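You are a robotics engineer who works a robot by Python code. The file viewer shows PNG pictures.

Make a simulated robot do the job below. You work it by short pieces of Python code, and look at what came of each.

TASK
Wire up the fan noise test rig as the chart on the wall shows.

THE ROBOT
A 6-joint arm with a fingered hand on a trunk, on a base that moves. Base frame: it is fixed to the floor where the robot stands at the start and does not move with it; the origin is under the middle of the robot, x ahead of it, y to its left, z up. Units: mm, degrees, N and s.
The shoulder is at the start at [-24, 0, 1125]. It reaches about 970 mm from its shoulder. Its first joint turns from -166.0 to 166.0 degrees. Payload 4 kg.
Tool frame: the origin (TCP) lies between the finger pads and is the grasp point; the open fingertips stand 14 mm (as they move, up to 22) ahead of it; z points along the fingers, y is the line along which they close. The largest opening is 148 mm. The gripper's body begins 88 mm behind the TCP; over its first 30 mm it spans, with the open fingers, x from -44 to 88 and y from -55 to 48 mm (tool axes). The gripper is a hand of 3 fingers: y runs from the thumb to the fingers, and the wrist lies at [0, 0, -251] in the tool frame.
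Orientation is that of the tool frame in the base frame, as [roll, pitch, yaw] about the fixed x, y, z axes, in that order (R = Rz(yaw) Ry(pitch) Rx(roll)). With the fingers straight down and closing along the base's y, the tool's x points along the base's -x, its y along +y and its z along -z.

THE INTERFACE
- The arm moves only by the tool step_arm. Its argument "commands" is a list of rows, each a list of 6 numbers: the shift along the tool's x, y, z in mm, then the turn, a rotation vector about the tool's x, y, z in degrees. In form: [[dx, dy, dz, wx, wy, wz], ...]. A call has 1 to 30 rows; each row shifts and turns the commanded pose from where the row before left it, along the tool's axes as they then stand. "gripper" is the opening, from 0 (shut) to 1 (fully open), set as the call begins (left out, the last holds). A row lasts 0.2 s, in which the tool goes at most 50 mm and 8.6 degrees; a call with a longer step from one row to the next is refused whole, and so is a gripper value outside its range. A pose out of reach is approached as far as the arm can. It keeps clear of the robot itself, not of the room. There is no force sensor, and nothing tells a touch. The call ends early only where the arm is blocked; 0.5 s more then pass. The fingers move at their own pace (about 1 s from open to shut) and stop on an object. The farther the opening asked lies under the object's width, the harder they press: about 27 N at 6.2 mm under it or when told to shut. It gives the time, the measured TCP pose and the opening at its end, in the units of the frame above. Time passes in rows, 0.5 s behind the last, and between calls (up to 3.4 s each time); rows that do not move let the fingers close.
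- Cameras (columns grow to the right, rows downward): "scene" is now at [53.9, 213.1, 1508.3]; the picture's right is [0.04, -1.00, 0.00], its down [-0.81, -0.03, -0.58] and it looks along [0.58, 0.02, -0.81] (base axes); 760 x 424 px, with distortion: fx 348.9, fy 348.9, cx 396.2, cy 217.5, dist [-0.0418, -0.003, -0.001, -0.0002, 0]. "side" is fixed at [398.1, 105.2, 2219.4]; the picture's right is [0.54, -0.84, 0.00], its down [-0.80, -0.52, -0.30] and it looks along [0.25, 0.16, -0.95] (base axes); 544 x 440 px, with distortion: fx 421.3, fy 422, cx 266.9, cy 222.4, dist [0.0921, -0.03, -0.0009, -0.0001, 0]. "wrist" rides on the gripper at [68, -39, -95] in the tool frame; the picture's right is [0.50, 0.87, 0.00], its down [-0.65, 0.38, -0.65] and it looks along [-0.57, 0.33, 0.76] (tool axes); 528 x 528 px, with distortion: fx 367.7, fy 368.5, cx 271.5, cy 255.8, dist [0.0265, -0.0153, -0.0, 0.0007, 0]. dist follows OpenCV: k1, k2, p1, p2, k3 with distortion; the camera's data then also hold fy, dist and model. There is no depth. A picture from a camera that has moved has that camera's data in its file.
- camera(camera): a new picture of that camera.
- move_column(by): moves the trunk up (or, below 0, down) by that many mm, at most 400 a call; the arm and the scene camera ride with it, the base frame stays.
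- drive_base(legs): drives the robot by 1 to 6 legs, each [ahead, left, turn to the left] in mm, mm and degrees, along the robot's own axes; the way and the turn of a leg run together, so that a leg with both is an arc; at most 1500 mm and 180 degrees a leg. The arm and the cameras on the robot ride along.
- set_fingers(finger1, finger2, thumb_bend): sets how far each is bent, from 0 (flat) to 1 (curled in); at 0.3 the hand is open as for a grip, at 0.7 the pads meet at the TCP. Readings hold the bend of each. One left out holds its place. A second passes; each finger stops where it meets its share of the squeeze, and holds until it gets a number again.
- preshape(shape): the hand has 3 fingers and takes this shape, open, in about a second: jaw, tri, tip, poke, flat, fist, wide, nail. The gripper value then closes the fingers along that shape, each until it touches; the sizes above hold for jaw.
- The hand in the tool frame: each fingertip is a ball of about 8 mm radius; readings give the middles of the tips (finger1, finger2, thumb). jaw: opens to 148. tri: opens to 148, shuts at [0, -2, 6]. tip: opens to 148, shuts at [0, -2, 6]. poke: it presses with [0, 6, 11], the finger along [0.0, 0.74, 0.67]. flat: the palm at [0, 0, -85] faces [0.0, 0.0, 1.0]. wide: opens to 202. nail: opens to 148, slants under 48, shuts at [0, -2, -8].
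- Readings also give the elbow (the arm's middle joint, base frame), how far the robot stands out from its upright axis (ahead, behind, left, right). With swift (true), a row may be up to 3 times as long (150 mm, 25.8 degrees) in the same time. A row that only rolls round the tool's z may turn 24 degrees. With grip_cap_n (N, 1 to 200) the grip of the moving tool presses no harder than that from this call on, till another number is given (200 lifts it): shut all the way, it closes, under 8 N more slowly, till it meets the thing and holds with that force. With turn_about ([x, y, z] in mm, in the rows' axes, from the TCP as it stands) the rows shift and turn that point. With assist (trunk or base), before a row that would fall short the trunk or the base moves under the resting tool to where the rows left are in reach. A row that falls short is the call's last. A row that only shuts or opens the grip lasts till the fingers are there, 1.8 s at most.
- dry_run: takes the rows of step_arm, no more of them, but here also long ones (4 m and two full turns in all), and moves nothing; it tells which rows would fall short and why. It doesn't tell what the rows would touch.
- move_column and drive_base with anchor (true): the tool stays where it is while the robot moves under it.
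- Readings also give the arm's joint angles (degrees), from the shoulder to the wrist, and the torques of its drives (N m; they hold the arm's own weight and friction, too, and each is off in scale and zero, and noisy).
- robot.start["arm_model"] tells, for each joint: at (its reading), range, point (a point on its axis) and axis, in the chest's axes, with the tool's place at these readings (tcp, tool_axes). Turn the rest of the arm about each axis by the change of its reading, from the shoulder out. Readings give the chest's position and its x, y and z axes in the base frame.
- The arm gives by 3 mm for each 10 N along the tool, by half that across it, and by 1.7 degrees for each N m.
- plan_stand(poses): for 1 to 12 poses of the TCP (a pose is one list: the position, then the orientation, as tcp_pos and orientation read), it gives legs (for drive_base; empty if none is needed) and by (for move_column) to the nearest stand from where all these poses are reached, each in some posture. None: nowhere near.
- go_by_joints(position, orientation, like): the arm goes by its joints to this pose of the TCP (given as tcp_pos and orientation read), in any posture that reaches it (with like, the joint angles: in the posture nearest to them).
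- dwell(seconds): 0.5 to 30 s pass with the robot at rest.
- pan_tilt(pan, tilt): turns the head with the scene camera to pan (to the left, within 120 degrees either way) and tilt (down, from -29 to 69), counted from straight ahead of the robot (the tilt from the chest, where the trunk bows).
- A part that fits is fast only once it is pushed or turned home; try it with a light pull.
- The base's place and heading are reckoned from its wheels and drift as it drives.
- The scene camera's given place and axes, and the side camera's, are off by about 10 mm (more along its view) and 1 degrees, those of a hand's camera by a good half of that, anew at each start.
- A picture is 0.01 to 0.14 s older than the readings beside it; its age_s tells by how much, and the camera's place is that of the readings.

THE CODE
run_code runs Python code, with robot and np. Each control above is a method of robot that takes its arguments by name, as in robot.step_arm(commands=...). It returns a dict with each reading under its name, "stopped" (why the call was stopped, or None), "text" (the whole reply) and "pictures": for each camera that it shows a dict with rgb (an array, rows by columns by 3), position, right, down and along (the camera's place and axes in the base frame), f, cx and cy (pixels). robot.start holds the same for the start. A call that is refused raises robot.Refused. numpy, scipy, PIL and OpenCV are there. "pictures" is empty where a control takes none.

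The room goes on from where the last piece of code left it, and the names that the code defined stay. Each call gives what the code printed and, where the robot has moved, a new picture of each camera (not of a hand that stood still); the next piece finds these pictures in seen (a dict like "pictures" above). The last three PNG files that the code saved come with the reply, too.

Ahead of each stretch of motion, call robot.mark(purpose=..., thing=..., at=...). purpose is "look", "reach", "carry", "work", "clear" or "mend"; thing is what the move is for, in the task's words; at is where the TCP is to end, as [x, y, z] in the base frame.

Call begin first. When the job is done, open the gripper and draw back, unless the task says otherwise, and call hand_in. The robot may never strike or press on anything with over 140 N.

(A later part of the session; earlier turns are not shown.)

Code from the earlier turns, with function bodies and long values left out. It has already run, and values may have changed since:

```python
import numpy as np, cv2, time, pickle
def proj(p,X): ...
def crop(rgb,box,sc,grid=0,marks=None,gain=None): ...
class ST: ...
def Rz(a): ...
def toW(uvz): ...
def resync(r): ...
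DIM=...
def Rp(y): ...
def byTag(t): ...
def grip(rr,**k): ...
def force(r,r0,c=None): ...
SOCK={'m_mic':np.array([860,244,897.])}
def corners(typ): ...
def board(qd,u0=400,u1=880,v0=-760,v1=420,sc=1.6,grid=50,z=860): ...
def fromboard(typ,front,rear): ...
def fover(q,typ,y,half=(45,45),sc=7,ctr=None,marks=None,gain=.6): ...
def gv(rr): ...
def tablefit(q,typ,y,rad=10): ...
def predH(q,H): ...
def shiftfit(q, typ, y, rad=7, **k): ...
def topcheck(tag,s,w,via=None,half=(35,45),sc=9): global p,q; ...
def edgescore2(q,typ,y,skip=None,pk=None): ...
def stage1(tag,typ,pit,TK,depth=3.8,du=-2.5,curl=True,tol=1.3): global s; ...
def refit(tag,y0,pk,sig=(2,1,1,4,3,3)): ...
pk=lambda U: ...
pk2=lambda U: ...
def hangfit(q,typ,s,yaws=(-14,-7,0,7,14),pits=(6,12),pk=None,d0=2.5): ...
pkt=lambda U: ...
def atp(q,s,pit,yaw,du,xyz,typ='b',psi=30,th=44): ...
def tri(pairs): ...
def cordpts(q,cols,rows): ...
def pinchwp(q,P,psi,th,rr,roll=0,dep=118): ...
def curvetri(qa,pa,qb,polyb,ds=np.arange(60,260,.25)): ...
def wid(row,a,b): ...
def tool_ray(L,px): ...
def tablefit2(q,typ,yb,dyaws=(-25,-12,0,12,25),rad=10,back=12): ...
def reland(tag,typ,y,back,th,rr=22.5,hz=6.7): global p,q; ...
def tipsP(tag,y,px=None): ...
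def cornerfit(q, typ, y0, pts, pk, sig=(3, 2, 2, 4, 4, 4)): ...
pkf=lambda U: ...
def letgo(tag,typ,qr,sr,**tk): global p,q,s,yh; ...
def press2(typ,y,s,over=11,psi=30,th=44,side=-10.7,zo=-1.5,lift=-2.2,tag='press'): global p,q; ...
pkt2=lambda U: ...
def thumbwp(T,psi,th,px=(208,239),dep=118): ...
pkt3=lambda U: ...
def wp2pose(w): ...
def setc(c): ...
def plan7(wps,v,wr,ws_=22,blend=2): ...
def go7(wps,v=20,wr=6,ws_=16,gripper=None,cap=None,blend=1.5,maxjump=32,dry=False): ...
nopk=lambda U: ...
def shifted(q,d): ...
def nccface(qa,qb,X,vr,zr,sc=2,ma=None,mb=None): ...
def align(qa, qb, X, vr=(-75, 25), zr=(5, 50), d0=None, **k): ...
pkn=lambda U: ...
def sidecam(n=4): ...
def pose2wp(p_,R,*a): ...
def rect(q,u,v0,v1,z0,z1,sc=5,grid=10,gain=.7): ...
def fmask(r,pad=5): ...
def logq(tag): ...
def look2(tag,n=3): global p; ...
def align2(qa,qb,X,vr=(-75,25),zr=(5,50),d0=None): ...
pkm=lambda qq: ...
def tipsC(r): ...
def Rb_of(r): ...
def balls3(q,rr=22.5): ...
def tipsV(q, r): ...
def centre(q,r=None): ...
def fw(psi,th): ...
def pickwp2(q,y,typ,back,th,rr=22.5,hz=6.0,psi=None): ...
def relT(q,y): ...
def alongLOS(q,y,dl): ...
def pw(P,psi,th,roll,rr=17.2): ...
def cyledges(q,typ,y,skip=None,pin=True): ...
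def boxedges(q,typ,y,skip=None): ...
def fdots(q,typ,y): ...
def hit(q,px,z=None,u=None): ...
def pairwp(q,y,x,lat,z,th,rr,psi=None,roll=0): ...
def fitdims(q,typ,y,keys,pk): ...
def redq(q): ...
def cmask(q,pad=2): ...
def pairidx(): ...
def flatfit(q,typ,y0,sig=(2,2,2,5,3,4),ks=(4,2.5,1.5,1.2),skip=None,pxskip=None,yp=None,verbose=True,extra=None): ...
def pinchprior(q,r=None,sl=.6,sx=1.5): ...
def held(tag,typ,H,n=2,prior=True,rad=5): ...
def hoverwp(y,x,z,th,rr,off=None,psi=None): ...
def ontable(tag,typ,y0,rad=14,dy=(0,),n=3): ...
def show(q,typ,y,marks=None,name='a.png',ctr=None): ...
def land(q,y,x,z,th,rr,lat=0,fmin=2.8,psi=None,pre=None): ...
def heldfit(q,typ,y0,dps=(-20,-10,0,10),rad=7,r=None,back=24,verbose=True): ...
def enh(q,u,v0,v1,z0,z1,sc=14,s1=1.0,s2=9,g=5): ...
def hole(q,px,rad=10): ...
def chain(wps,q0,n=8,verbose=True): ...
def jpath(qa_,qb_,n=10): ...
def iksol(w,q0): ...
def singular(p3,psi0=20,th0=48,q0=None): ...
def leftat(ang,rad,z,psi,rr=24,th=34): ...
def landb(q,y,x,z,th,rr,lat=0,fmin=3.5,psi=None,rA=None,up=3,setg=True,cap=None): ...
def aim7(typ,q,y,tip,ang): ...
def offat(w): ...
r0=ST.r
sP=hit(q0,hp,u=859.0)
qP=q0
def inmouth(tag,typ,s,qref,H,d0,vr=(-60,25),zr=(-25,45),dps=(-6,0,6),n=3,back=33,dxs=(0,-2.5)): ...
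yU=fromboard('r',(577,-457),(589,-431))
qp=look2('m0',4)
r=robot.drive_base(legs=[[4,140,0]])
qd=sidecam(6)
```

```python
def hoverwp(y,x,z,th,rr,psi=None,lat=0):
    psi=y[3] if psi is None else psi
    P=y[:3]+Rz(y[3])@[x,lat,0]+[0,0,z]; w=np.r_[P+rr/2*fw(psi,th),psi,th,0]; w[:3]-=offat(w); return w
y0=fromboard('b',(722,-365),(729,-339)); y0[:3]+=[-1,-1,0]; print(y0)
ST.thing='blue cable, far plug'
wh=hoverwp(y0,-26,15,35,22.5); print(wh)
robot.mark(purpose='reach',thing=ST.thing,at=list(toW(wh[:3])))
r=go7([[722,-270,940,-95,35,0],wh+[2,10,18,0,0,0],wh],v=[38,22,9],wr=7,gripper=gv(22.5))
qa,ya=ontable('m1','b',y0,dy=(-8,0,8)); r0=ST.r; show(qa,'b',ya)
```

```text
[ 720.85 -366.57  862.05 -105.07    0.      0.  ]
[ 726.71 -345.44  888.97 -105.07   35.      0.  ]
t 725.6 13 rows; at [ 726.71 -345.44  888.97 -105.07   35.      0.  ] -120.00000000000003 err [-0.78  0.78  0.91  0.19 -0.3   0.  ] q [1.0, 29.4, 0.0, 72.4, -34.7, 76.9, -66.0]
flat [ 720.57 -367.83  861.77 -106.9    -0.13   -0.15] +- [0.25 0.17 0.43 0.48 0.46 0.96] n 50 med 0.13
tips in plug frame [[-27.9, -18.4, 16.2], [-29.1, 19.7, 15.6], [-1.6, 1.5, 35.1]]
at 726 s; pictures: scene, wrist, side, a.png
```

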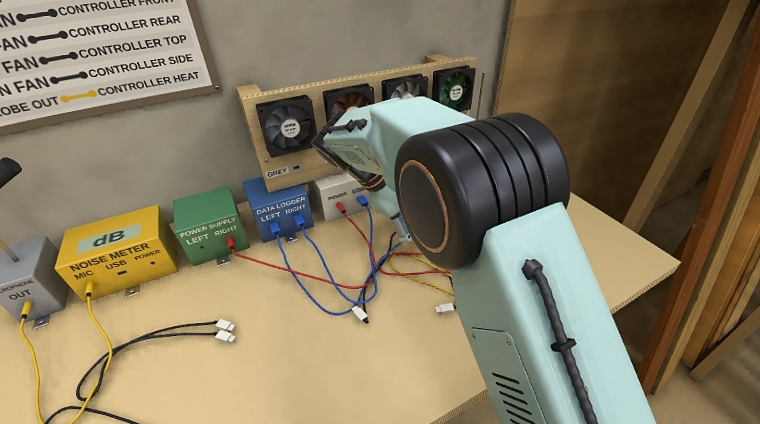

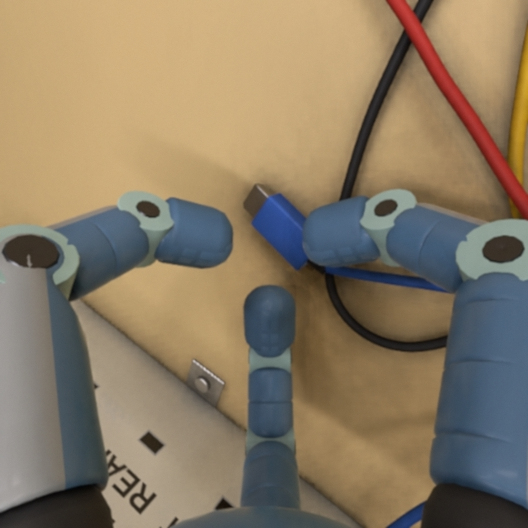

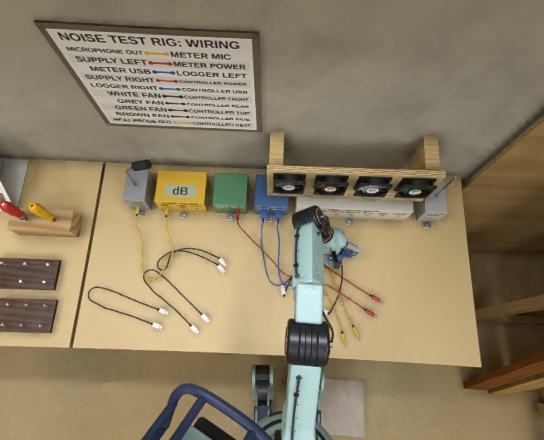

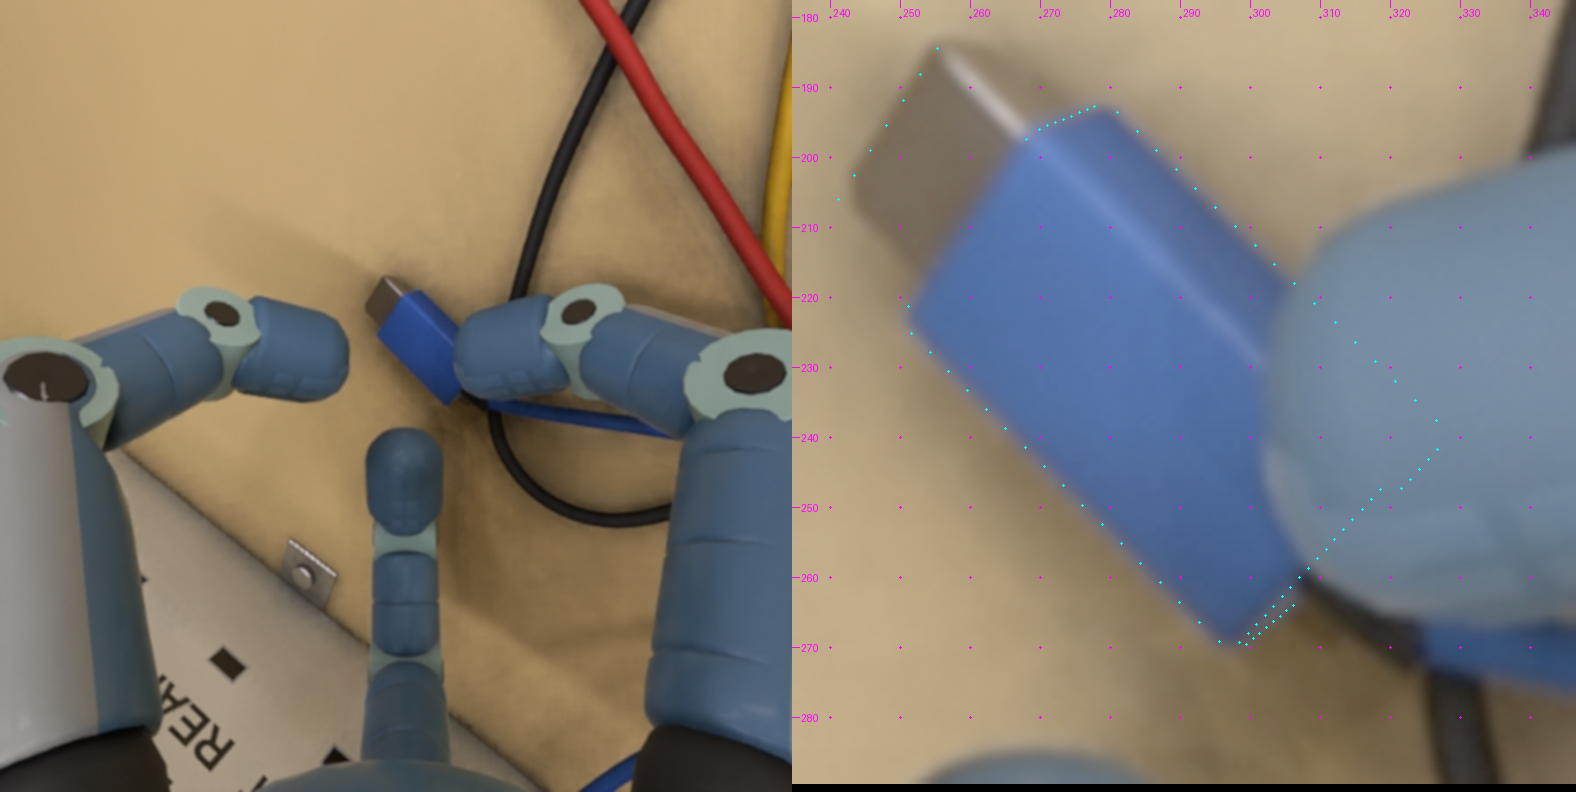

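```python
for px in ((355,160),(347,200),(331,280),(340,318)): print(((hit(qa,px,z=859.5)-ya[:3])@Rp(ya)).round(1))
w5=pairwp(qa,ya,-25,0,2.4,34,22.5); rA=ST.r
r=go7([w5+[0,0,6,0,0,0],w5],v=[6,3.5],blend=.6); print(force(r,rA)[0])
qb,yb=ontable('m2','b',ya,rad=5); show(qb,'b',yb)
```

```text
[-16.1 -38.1  -2.4]
[-23.3 -25.5  -2.4]
[-40.    3.7  -2.4]
[-53.7  13.8  -2.4]
t 726.9 5 rows; at [ 724.7  -348.61  874.98 -106.9    34.      0.  ] -120.00000000000003 err [-0.35  0.19  2.35  0.12  0.    0.  ] q [1.7, 30.3, 0.0, 72.9, -33.8, 75.9, -64.5]
[ 0.21  0.52 -1.12]
flat [ 719.   -367.97  861.65 -106.51   -0.71   -0.3 ] +- [0.25 0.15 0.38 0.55 0.47 0.94] n 50 med 0.08
tips in plug frame [[-24.8, -20.0, 4.2], [-24.6, 18.5, 2.0], [2.2, -0.8, 21.3]]
at 727 s; pictures: scene, wrist, side, a.png
```

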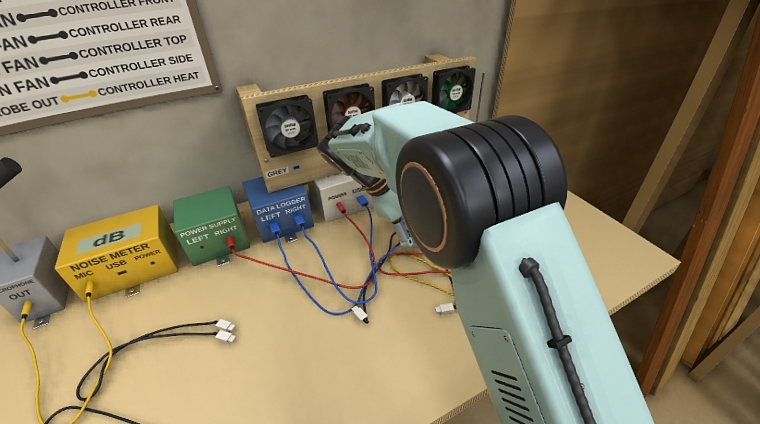

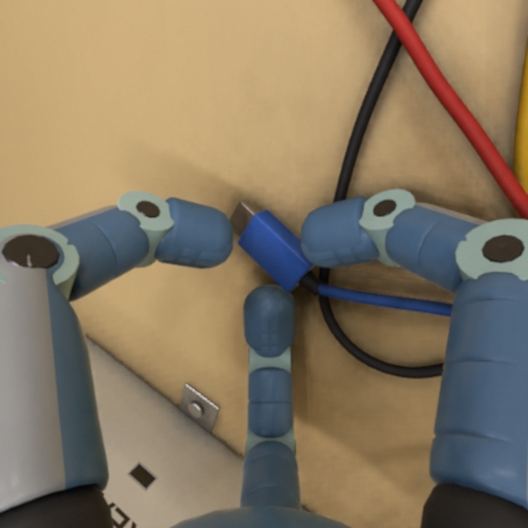

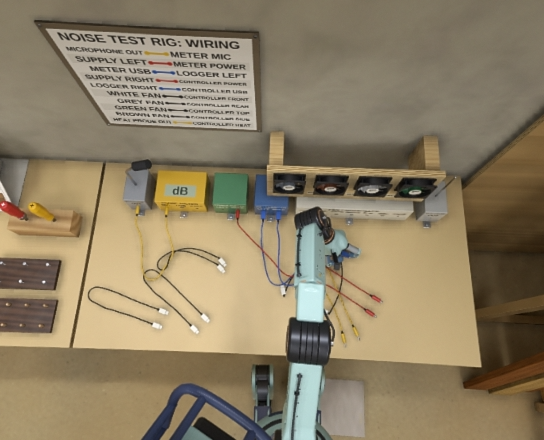

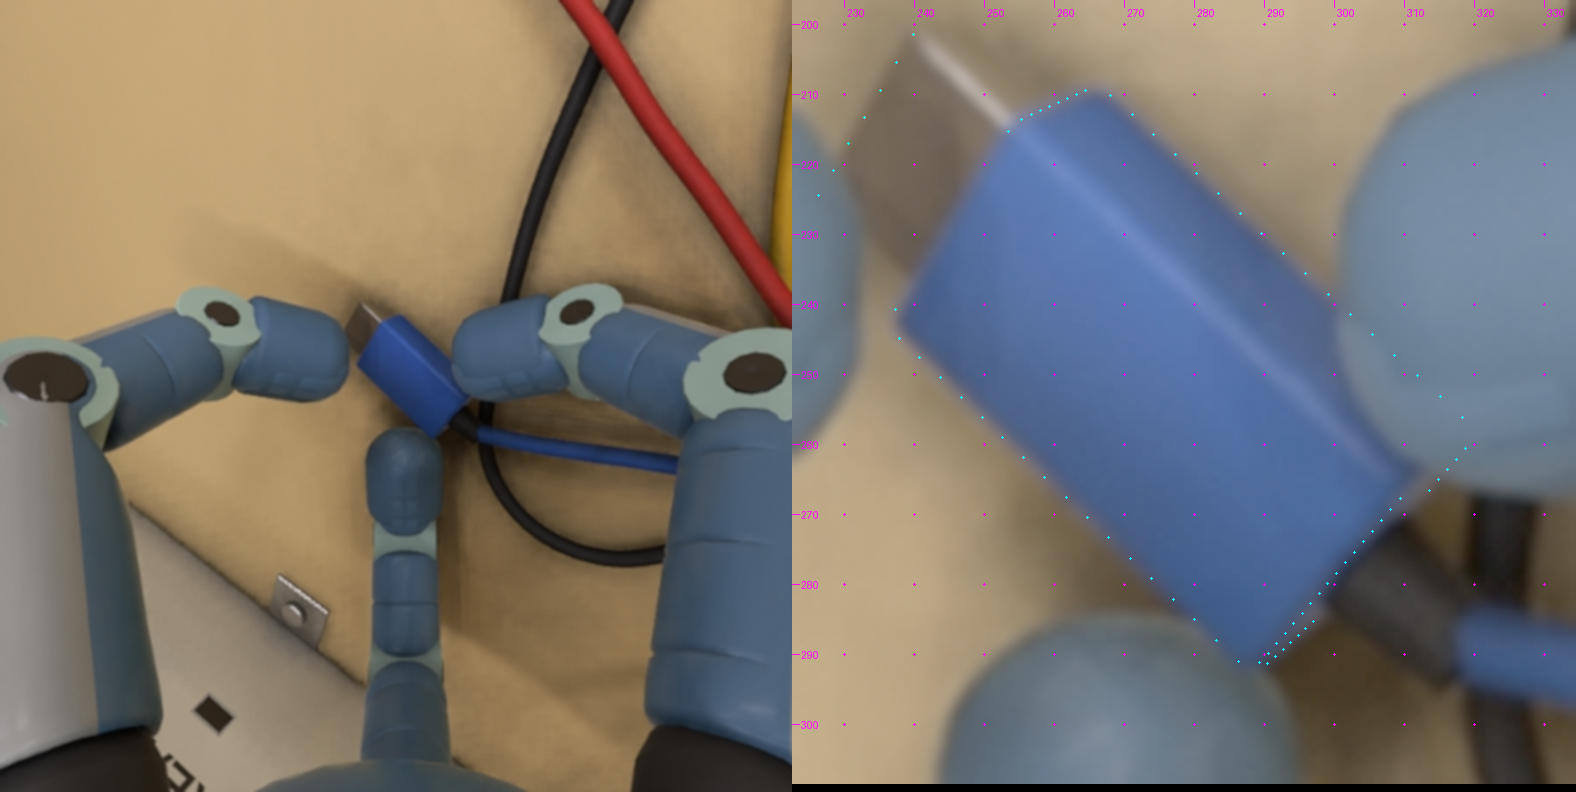

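```python
import inspect
from PIL import Image
q=look2('n0')
print(type(q))
im=Image.fromarray(np.clip(q['rgb'],0,255).astype(np.uint8)).resize((1056,1056),Image.LANCZOS); im.save('a.png')
qd=sidecam()
b=board(qd,400,900,-700,400,1.7,50)
print(type(b))
try:
    (b if isinstance(b,Image.Image) else Image.fromarray(b)).save('b.png')
except Exception as e: print(e)
print([k for k in vars(ST)] if hasattr(ST,'__dict__') else ST)
print(ST.r.keys() if hasattr(ST,'r') else None)
```

```text
<class 'dict'>
<class 'PIL.Image.Image'>
['__module__', '__firstlineno__', '__static_attributes__', '__dict__', '__weakref__', '__doc__', 'ang', 'org', 'c', 'w', 'stand', 'r', 'q', 'ch', 'p', 'R', 'mount', 'l', 'zt', 'thing', 'spin']
dict_keys(['stopped', 'text', 'time', 'tcp_pos', 'orientation', 'width', 'shape', 'bend', 'fingertips', 'joint angles', 'joint torques', 'elbow', "joints allow a turn about the tool's z of", 'trunk travel left (down, up)', 'robot x, y, heading', 'stands out', 'chest position', 'chest axes', 'head pan, tilt', 'pictures'])
at 727 s; pictures: a.png, b.png
```

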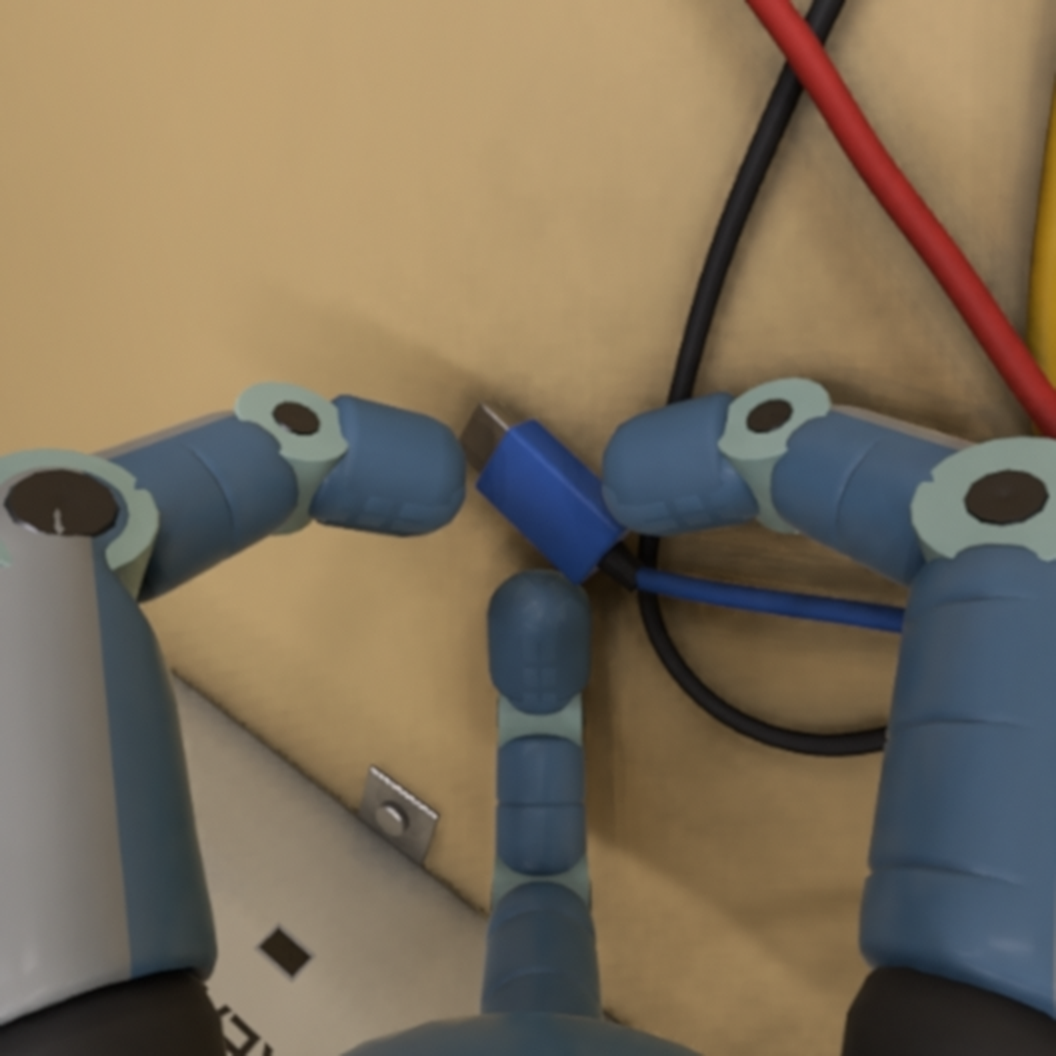

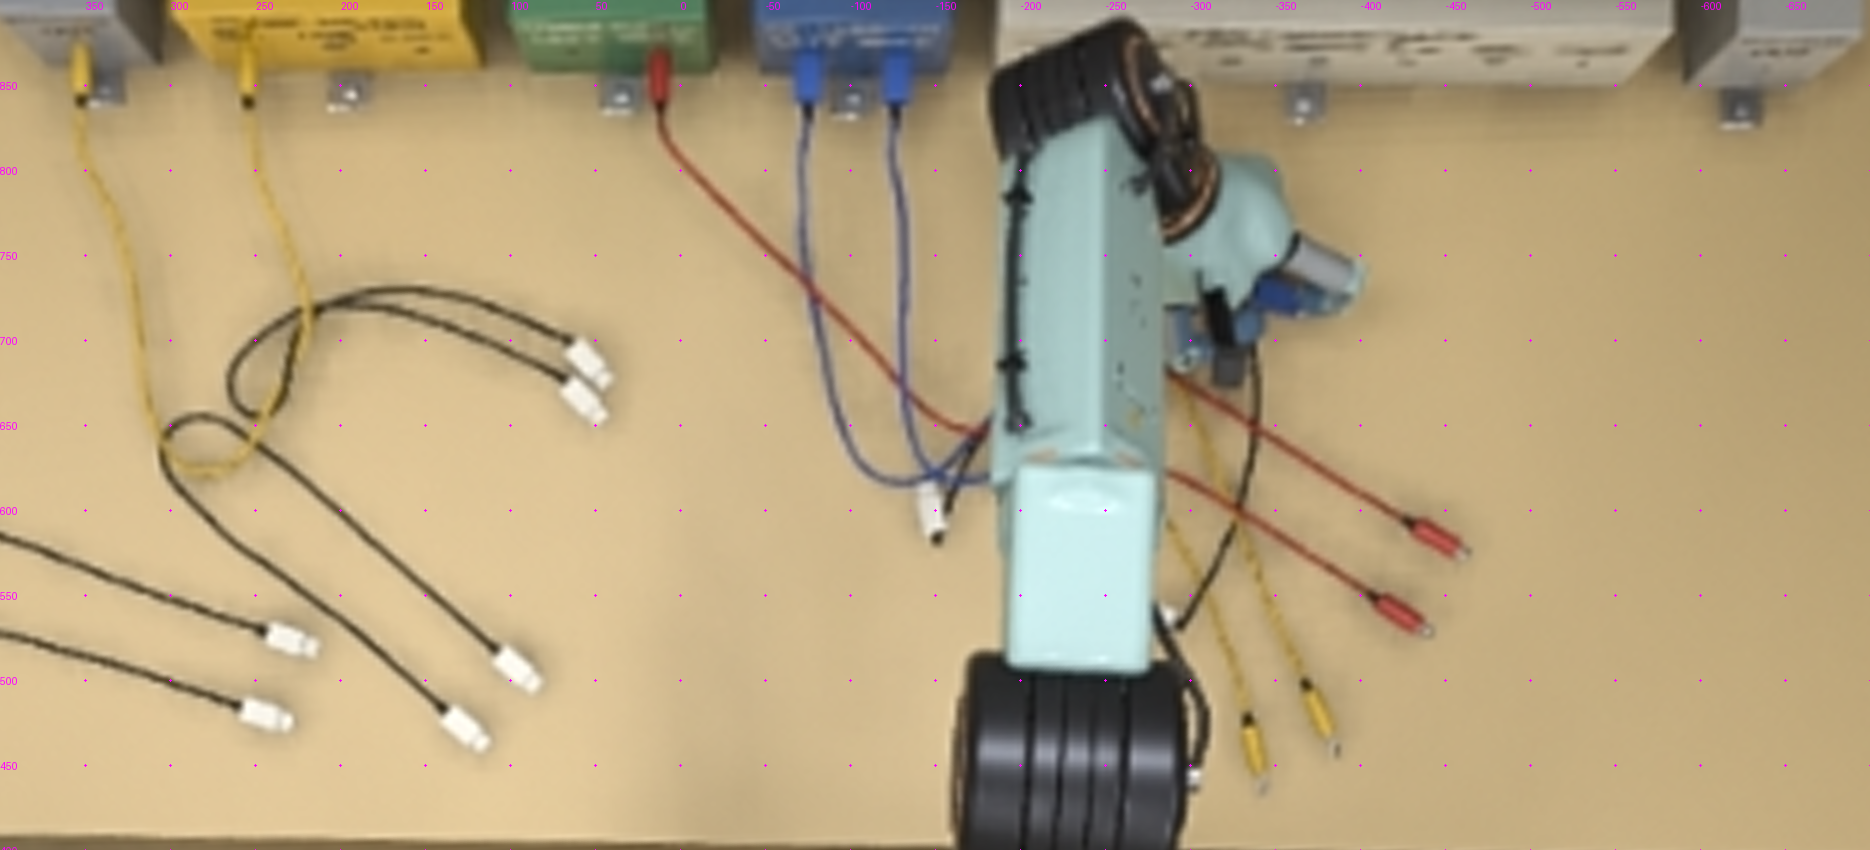

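```python
print(ST.thing)
robot.mark(purpose="reach", thing="blue cable's free plug (for METER USB)", at=list(np.round(ST.r['tcp_pos'],0)))
r=grip(14.5,grip_cap_n=16)
print(r['fingertips'], r['bend'], r['width'])
print(force(r,rA))
q=look2('n1')
Image.fromarray(np.clip(q['rgb'],0,255).astype(np.uint8)).resize((1056,1056),Image.LANCZOS).save('a.png')
```

```text
blue cable, far plug
t 728.4 [ -9.75  12.91  -7.1   16.42   0.45  -6.8   -7.91 -12.29  -8.5 ]
[[14.9, 6.3, -7.1], [-14.0, 8.6, -6.8], [0.7, -14.6, -8.5]] [0.71, 0.7, 0.6] 12.9
(array([-0.12,  1.36, -0.03]), array([ 0.52, -0.23, -0.03,  0.02, -0.01, -0.03]))
at 729 s; pictures: scene, wrist, side, a.png
```

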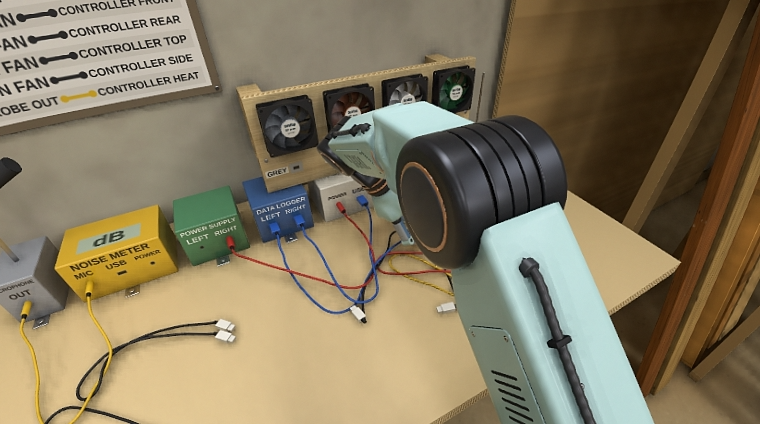

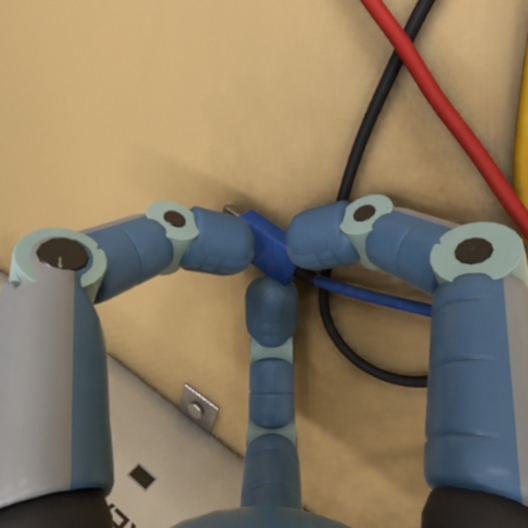

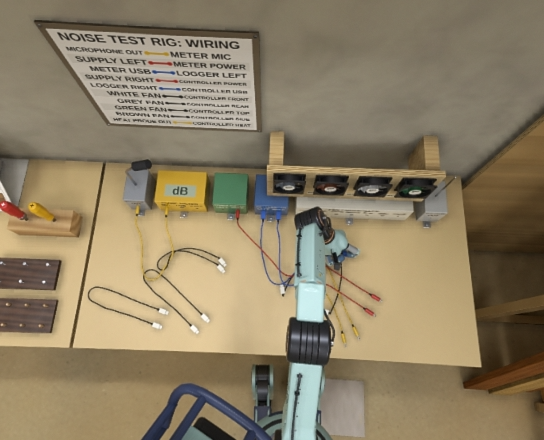

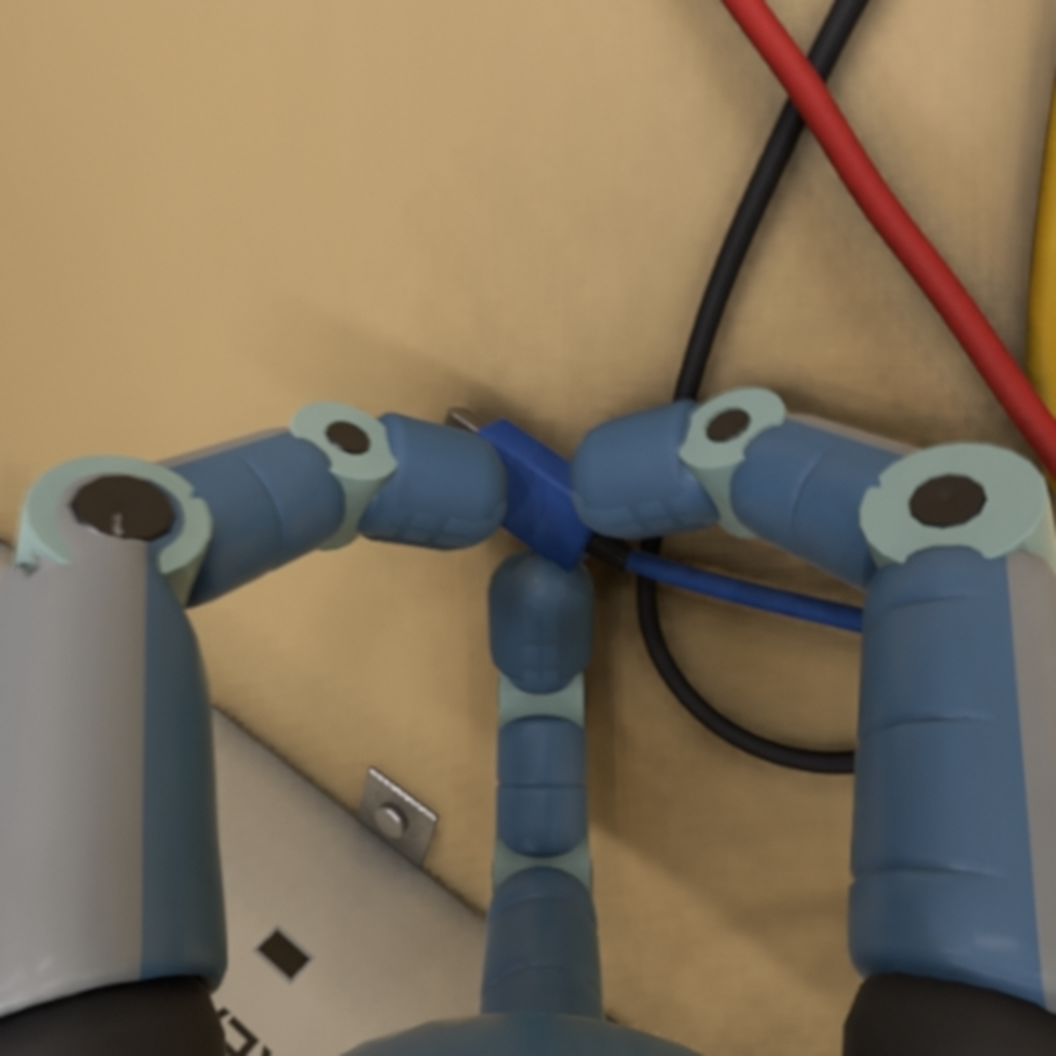

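```python
qh=q
best=[]
for rl in (-45,-30,-15,0,15,30,45):
    y0=np.array(yb,float); y0[5]=rl; y0[2]+=abs(rl)*0.1
    try:
        out=shiftfit(qh,'blue',y0,rad=5)
        print(rl, out if not isinstance(out,tuple) else [np.round(o,2) if not isinstance(o,dict) else '' for o in out])
    except Exception as e:
        print(rl,'ERR',e)
```

```text
-45 ERR 'blue'
-30 ERR 'blue'
-15 ERR 'blue'
0 ERR 'blue'
15 ERR 'blue'
30 ERR 'blue'
45 ERR 'blue'
at 729 s; pictures: none, as the robot has not moved
```

```python
print(DIM)
print(SOCK)
import dis, types
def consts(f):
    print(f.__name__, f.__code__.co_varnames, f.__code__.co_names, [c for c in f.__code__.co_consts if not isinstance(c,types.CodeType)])
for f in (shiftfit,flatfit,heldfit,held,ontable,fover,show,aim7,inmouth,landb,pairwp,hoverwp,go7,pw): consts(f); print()
```

```text
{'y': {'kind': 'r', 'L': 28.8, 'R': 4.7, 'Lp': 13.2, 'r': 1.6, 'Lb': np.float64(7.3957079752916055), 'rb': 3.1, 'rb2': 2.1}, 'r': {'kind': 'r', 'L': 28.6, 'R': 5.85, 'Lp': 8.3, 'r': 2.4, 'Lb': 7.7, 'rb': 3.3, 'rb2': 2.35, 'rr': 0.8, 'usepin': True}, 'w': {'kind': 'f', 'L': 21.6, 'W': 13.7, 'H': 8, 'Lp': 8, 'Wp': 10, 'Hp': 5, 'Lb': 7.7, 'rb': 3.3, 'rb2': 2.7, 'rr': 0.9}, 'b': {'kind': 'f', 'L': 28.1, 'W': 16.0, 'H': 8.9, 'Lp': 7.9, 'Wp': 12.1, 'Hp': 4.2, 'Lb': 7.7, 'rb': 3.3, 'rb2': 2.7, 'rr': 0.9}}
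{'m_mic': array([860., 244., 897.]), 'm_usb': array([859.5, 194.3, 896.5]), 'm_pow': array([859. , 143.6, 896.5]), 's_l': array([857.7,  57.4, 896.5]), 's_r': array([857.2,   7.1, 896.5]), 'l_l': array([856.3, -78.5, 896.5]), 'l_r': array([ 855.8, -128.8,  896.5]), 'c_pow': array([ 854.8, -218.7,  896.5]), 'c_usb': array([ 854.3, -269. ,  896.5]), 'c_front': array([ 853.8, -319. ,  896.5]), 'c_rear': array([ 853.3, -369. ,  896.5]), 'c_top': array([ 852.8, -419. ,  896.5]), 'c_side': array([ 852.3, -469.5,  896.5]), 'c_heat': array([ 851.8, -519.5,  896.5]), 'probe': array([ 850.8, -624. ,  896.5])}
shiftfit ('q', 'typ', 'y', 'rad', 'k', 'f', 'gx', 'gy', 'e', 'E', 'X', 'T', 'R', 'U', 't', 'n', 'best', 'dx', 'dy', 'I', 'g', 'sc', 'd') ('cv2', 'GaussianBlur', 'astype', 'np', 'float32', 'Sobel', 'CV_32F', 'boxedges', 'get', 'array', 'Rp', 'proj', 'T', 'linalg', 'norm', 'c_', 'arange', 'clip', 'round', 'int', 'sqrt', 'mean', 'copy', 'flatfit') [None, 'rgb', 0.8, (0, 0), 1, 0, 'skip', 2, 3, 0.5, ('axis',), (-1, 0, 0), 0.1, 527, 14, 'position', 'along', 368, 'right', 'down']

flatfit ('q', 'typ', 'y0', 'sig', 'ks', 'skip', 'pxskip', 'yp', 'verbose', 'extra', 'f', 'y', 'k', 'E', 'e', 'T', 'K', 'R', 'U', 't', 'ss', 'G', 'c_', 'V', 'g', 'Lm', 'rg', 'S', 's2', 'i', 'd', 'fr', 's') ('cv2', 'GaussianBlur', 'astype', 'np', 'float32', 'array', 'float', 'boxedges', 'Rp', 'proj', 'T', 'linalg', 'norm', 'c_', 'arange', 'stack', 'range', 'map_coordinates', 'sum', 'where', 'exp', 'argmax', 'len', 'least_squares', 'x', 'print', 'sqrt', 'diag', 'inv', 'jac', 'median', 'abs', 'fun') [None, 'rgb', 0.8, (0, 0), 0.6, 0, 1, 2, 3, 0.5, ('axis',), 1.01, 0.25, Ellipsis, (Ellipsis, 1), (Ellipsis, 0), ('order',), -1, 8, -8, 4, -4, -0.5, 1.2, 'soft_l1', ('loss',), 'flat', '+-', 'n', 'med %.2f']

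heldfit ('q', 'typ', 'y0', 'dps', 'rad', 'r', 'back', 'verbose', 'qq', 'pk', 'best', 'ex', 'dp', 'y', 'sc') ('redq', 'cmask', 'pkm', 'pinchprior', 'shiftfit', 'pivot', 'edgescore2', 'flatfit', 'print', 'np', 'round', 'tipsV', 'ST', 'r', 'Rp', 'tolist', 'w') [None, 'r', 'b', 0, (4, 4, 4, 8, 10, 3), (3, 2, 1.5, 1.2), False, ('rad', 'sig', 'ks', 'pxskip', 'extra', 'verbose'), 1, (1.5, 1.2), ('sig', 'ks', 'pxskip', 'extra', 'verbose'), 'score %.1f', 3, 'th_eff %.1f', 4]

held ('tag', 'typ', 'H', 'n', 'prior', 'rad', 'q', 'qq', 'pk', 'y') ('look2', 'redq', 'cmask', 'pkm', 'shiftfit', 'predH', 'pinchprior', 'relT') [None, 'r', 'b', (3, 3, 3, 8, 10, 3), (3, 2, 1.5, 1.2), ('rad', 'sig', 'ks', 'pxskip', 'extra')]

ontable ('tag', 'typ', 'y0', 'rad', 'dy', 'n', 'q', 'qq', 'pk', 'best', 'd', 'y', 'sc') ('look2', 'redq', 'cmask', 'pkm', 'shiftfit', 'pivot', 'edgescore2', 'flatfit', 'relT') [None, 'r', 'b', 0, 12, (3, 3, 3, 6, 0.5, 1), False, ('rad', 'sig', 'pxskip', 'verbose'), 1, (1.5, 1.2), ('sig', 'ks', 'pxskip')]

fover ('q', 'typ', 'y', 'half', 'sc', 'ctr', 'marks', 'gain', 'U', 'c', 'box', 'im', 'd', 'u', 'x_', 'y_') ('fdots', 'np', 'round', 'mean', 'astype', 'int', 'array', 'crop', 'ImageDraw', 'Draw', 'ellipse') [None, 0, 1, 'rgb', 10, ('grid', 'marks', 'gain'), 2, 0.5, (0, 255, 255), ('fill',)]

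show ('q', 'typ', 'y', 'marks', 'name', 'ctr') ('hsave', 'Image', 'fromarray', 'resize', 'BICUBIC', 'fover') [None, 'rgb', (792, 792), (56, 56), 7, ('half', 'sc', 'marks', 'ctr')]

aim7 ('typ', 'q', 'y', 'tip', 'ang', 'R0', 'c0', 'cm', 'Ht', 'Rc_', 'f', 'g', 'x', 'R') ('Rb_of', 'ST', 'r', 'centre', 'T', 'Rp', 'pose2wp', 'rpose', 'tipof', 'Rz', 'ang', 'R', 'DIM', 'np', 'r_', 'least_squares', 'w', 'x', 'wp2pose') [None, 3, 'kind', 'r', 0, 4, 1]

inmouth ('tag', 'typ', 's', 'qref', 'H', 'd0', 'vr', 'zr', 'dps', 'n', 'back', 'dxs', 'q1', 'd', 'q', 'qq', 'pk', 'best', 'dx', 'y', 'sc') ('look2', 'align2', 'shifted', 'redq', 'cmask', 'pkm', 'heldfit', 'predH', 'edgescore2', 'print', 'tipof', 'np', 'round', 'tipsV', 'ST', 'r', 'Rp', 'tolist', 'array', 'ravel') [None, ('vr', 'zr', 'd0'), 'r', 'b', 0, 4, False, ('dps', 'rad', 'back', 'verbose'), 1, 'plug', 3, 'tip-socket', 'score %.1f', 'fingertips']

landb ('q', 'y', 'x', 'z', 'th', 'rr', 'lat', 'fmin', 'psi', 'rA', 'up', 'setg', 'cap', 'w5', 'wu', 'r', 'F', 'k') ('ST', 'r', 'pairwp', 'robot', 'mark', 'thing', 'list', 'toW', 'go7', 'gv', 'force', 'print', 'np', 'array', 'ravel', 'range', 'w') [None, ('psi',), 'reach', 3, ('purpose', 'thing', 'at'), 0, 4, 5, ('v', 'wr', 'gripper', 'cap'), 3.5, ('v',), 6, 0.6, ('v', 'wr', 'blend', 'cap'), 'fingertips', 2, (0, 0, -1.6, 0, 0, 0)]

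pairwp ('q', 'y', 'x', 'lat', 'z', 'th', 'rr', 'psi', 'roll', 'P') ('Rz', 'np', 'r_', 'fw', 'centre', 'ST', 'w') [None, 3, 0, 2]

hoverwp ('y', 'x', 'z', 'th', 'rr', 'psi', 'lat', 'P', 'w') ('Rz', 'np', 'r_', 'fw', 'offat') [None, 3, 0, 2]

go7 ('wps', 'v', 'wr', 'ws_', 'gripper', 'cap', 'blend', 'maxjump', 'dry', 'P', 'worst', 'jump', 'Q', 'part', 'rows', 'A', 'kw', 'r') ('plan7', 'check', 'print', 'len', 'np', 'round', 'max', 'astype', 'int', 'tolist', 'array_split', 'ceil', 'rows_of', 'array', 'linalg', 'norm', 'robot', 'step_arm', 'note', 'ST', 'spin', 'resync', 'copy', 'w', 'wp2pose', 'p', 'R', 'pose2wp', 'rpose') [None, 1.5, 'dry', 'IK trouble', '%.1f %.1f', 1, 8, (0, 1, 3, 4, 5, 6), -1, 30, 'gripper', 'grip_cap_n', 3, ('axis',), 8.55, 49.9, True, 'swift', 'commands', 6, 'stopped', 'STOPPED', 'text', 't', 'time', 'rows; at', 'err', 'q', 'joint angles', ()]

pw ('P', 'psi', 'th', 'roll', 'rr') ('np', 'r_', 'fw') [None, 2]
at 729 s; pictures: none, as the robot has not moved
```

```python
pk=pkm(qh,cmask(qh,'b')) if False else None
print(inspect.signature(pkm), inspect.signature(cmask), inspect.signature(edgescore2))
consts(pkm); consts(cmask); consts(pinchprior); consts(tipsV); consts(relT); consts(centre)
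res=[]
for rl in (-45,-30,-15,0,15,30,45):
    y0=np.array(yb,float); y0[5]=rl; y0[2]+=abs(rl)*0.1
    y=shiftfit(qh,'b',y0,rad=5,sig=(4,4,4,8,10,12),ks=(3,2,1.5,1.2),verbose=False)
    sc=edgescore2(qh,'b',y)
    res.append((sc,y)); print(rl,np.round(y,1),sc)
sc,y=max(res,key=lambda t:t[0])
show(qh,'b',y)
```

```text
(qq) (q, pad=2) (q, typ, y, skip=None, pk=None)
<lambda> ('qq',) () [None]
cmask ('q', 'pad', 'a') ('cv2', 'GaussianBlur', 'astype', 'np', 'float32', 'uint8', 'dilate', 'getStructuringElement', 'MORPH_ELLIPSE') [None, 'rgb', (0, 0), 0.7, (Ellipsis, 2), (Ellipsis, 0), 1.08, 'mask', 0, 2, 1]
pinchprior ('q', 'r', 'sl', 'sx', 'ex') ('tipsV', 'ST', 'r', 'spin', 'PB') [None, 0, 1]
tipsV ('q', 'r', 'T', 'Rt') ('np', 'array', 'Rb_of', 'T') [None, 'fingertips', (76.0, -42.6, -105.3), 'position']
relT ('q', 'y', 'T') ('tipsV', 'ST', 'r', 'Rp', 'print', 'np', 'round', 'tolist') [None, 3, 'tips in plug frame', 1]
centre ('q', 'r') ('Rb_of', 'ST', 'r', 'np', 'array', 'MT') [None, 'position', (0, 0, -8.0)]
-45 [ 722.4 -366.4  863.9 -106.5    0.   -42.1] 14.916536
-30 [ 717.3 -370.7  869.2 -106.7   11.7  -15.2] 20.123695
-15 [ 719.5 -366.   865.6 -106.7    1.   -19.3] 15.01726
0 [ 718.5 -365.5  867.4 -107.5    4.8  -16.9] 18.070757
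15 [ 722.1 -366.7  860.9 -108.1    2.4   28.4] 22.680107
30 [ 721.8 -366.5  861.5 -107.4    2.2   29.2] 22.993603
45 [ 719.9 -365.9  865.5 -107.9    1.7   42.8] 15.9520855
at 729 s; pictures: a.png
```

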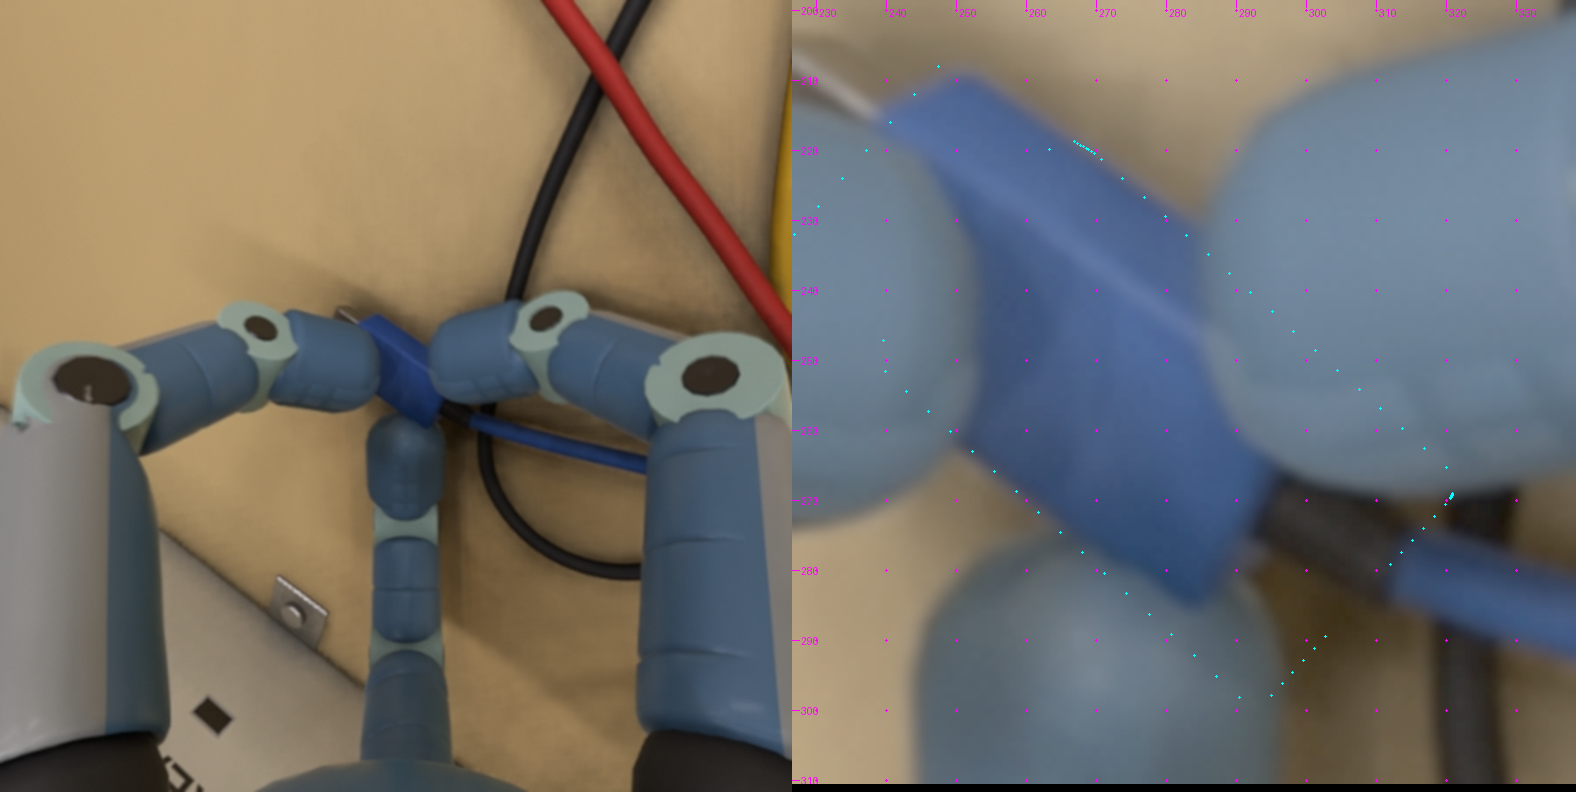

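```python
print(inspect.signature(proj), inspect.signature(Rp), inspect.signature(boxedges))
im=crop(qh['rgb'],(215,190,335,310),9,grid=10,gain=0.6); im.save('a.png')
q0_=byTag('n0'); im=crop(q0_['rgb'],(215,190,335,310),9,grid=10,gain=0.6); im.save('b.png')
D=DIM['b']
def corners(y,typ='b'):
    D=DIM[typ]; R=Rp(y)
    return {k:y[:3]+R@np.array([x,l*D['W']/2,z*D['H']/2]) for k,(x,l,z) in dict(FRT=(0,-1,1),FRB=(0,-1,-1),FLT=(0,1,1),FLB=(0,1,-1),RRT=(-D['L'],-1,1),RRB=(-D['L'],-1,-1),RLT=(-D['L'],1,1),RLB=(-D['L'],1,-1)).items()}
for k,X in corners(np.array(yb)).items(): print(k,np.round(proj(qb,X[None]),1))
```

```text
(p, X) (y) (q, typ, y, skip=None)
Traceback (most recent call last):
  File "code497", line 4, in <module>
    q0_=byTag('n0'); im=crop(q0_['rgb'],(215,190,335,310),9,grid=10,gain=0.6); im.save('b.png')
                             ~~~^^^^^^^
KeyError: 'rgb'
at 729 s; pictures: a.png
```

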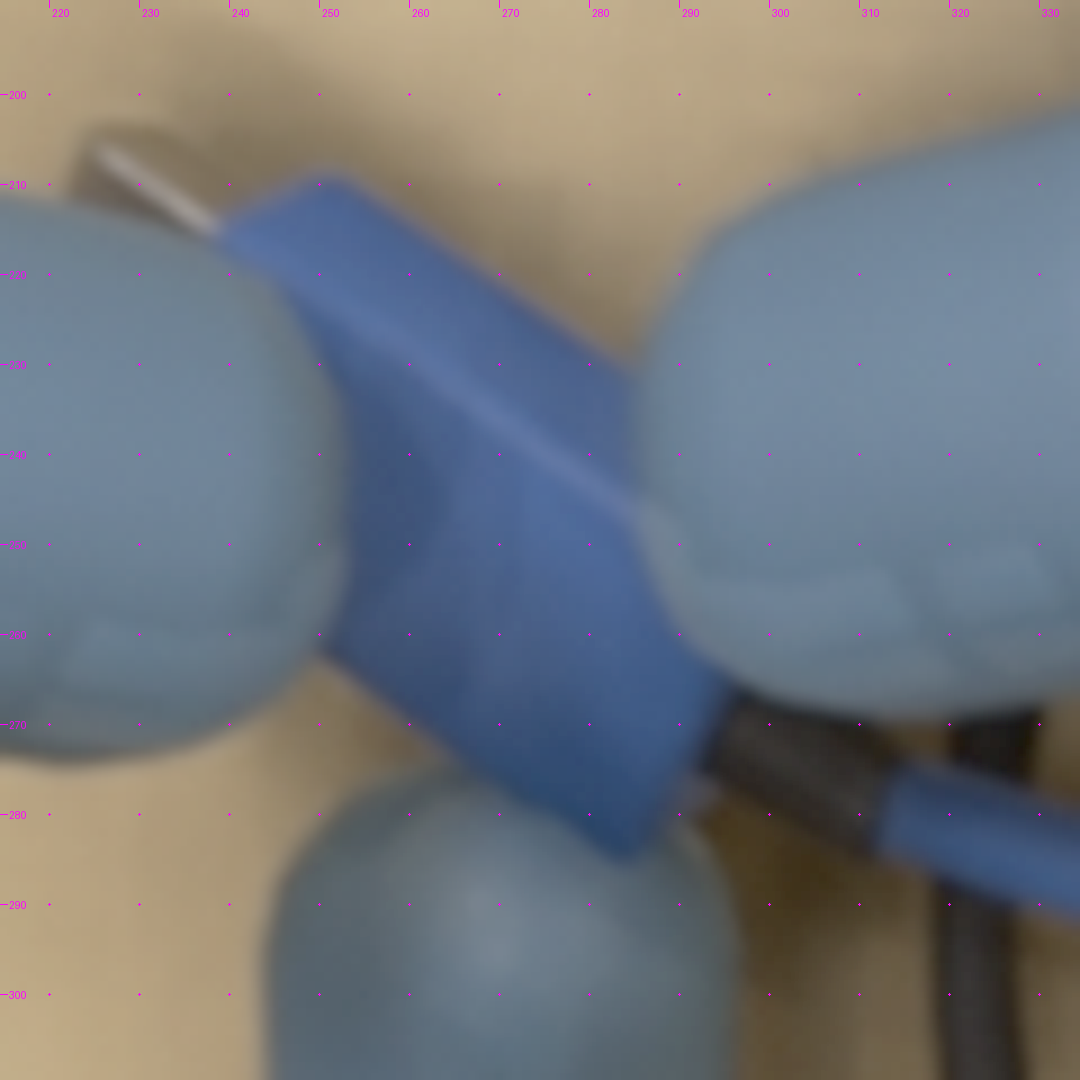

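```python
from scipy.optimize import least_squares
def corners(y,typ='b'):
    D=DIM[typ]; R=Rp(y)
    return {k:y[:3]+R@np.array([x,l*D['W']/2,z*D['H']/2]) for k,(x,l,z) in dict(FRT=(0,-1,1),FRB=(0,-1,-1),FLT=(0,1,1),FLB=(0,1,-1),RRT=(-D['L'],-1,1),RRB=(-D['L'],-1,-1),RLT=(-D['L'],1,1),RLB=(-D['L'],1,-1)).items()}
for k,X in corners(np.array(yb)).items(): print(k,np.round(proj(qb,X[None]),1))
def linefit(q,typ,y0,pts,lines,prior=(3,3,3,8,10,20),extra=None):
    y0=np.array(y0,float)
    def f(y):
        C={k:proj(q,X[None])[0] for k,X in corners(y,typ).items()}
        e=[]
        for k,p in pts.items(): e+=list(C[k]-p)
        for (a,b),ps in lines.items():
            d=C[b]-C[a]; d/=np.linalg.norm(d)
            for p in ps: e.append((p[0]-C[a][0])*d[1]-(p[1]-C[a][1])*d[0])
        return np.r_[np.array(e)/0.7,(y-y0)/np.array(prior),[] if extra is None else extra(y)]
    s=least_squares(f,y0); print(np.round(s.x,1),'rms',np.round(np.sqrt(np.mean(s.fun**2)),2)); return s.x
y=linefit(qh,'b',yb,{'FRB':(251,207.8),'RLT':(284.5,286.5),'FRT':(238,215)},{('FRT','RRT'):[(250,223),(283,246.5)],('FRB','RRB'):[(258,212.5),(283,230)],('FLT','RLT'):[(251,263),(278,281.5)],('RLT','RRT'):[(289,277),(294,267)]})
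relT(qh,y); show(qh,'b',y)
print(type(byTag('n0')), byTag('n0').keys())
```

```text
FRT [[254.  213.2]]
FRB [[266.5 207.5]]
FLT [[234.9 243.3]]
FLB [[247.5 236.5]]
RRT [[311.5 266.4]]
RRB [[321.4 257.7]]
RLT [[287.9 293.9]]
RLB [[298.3 284.4]]
[ 723.3 -374.2  859.4  -97.5    1.1   -6.3] rms 0.8
tips in plug frame [[-27.3, -17.8, 5.8], [-24.4, 11.0, 7.4], [-8.5, -7.9, 19.4]]
<class 'dict'> dict_keys(['tag', 'r', 'pics', 'w', 'cmd', 'stand'])
at 729 s; pictures: a.png
```

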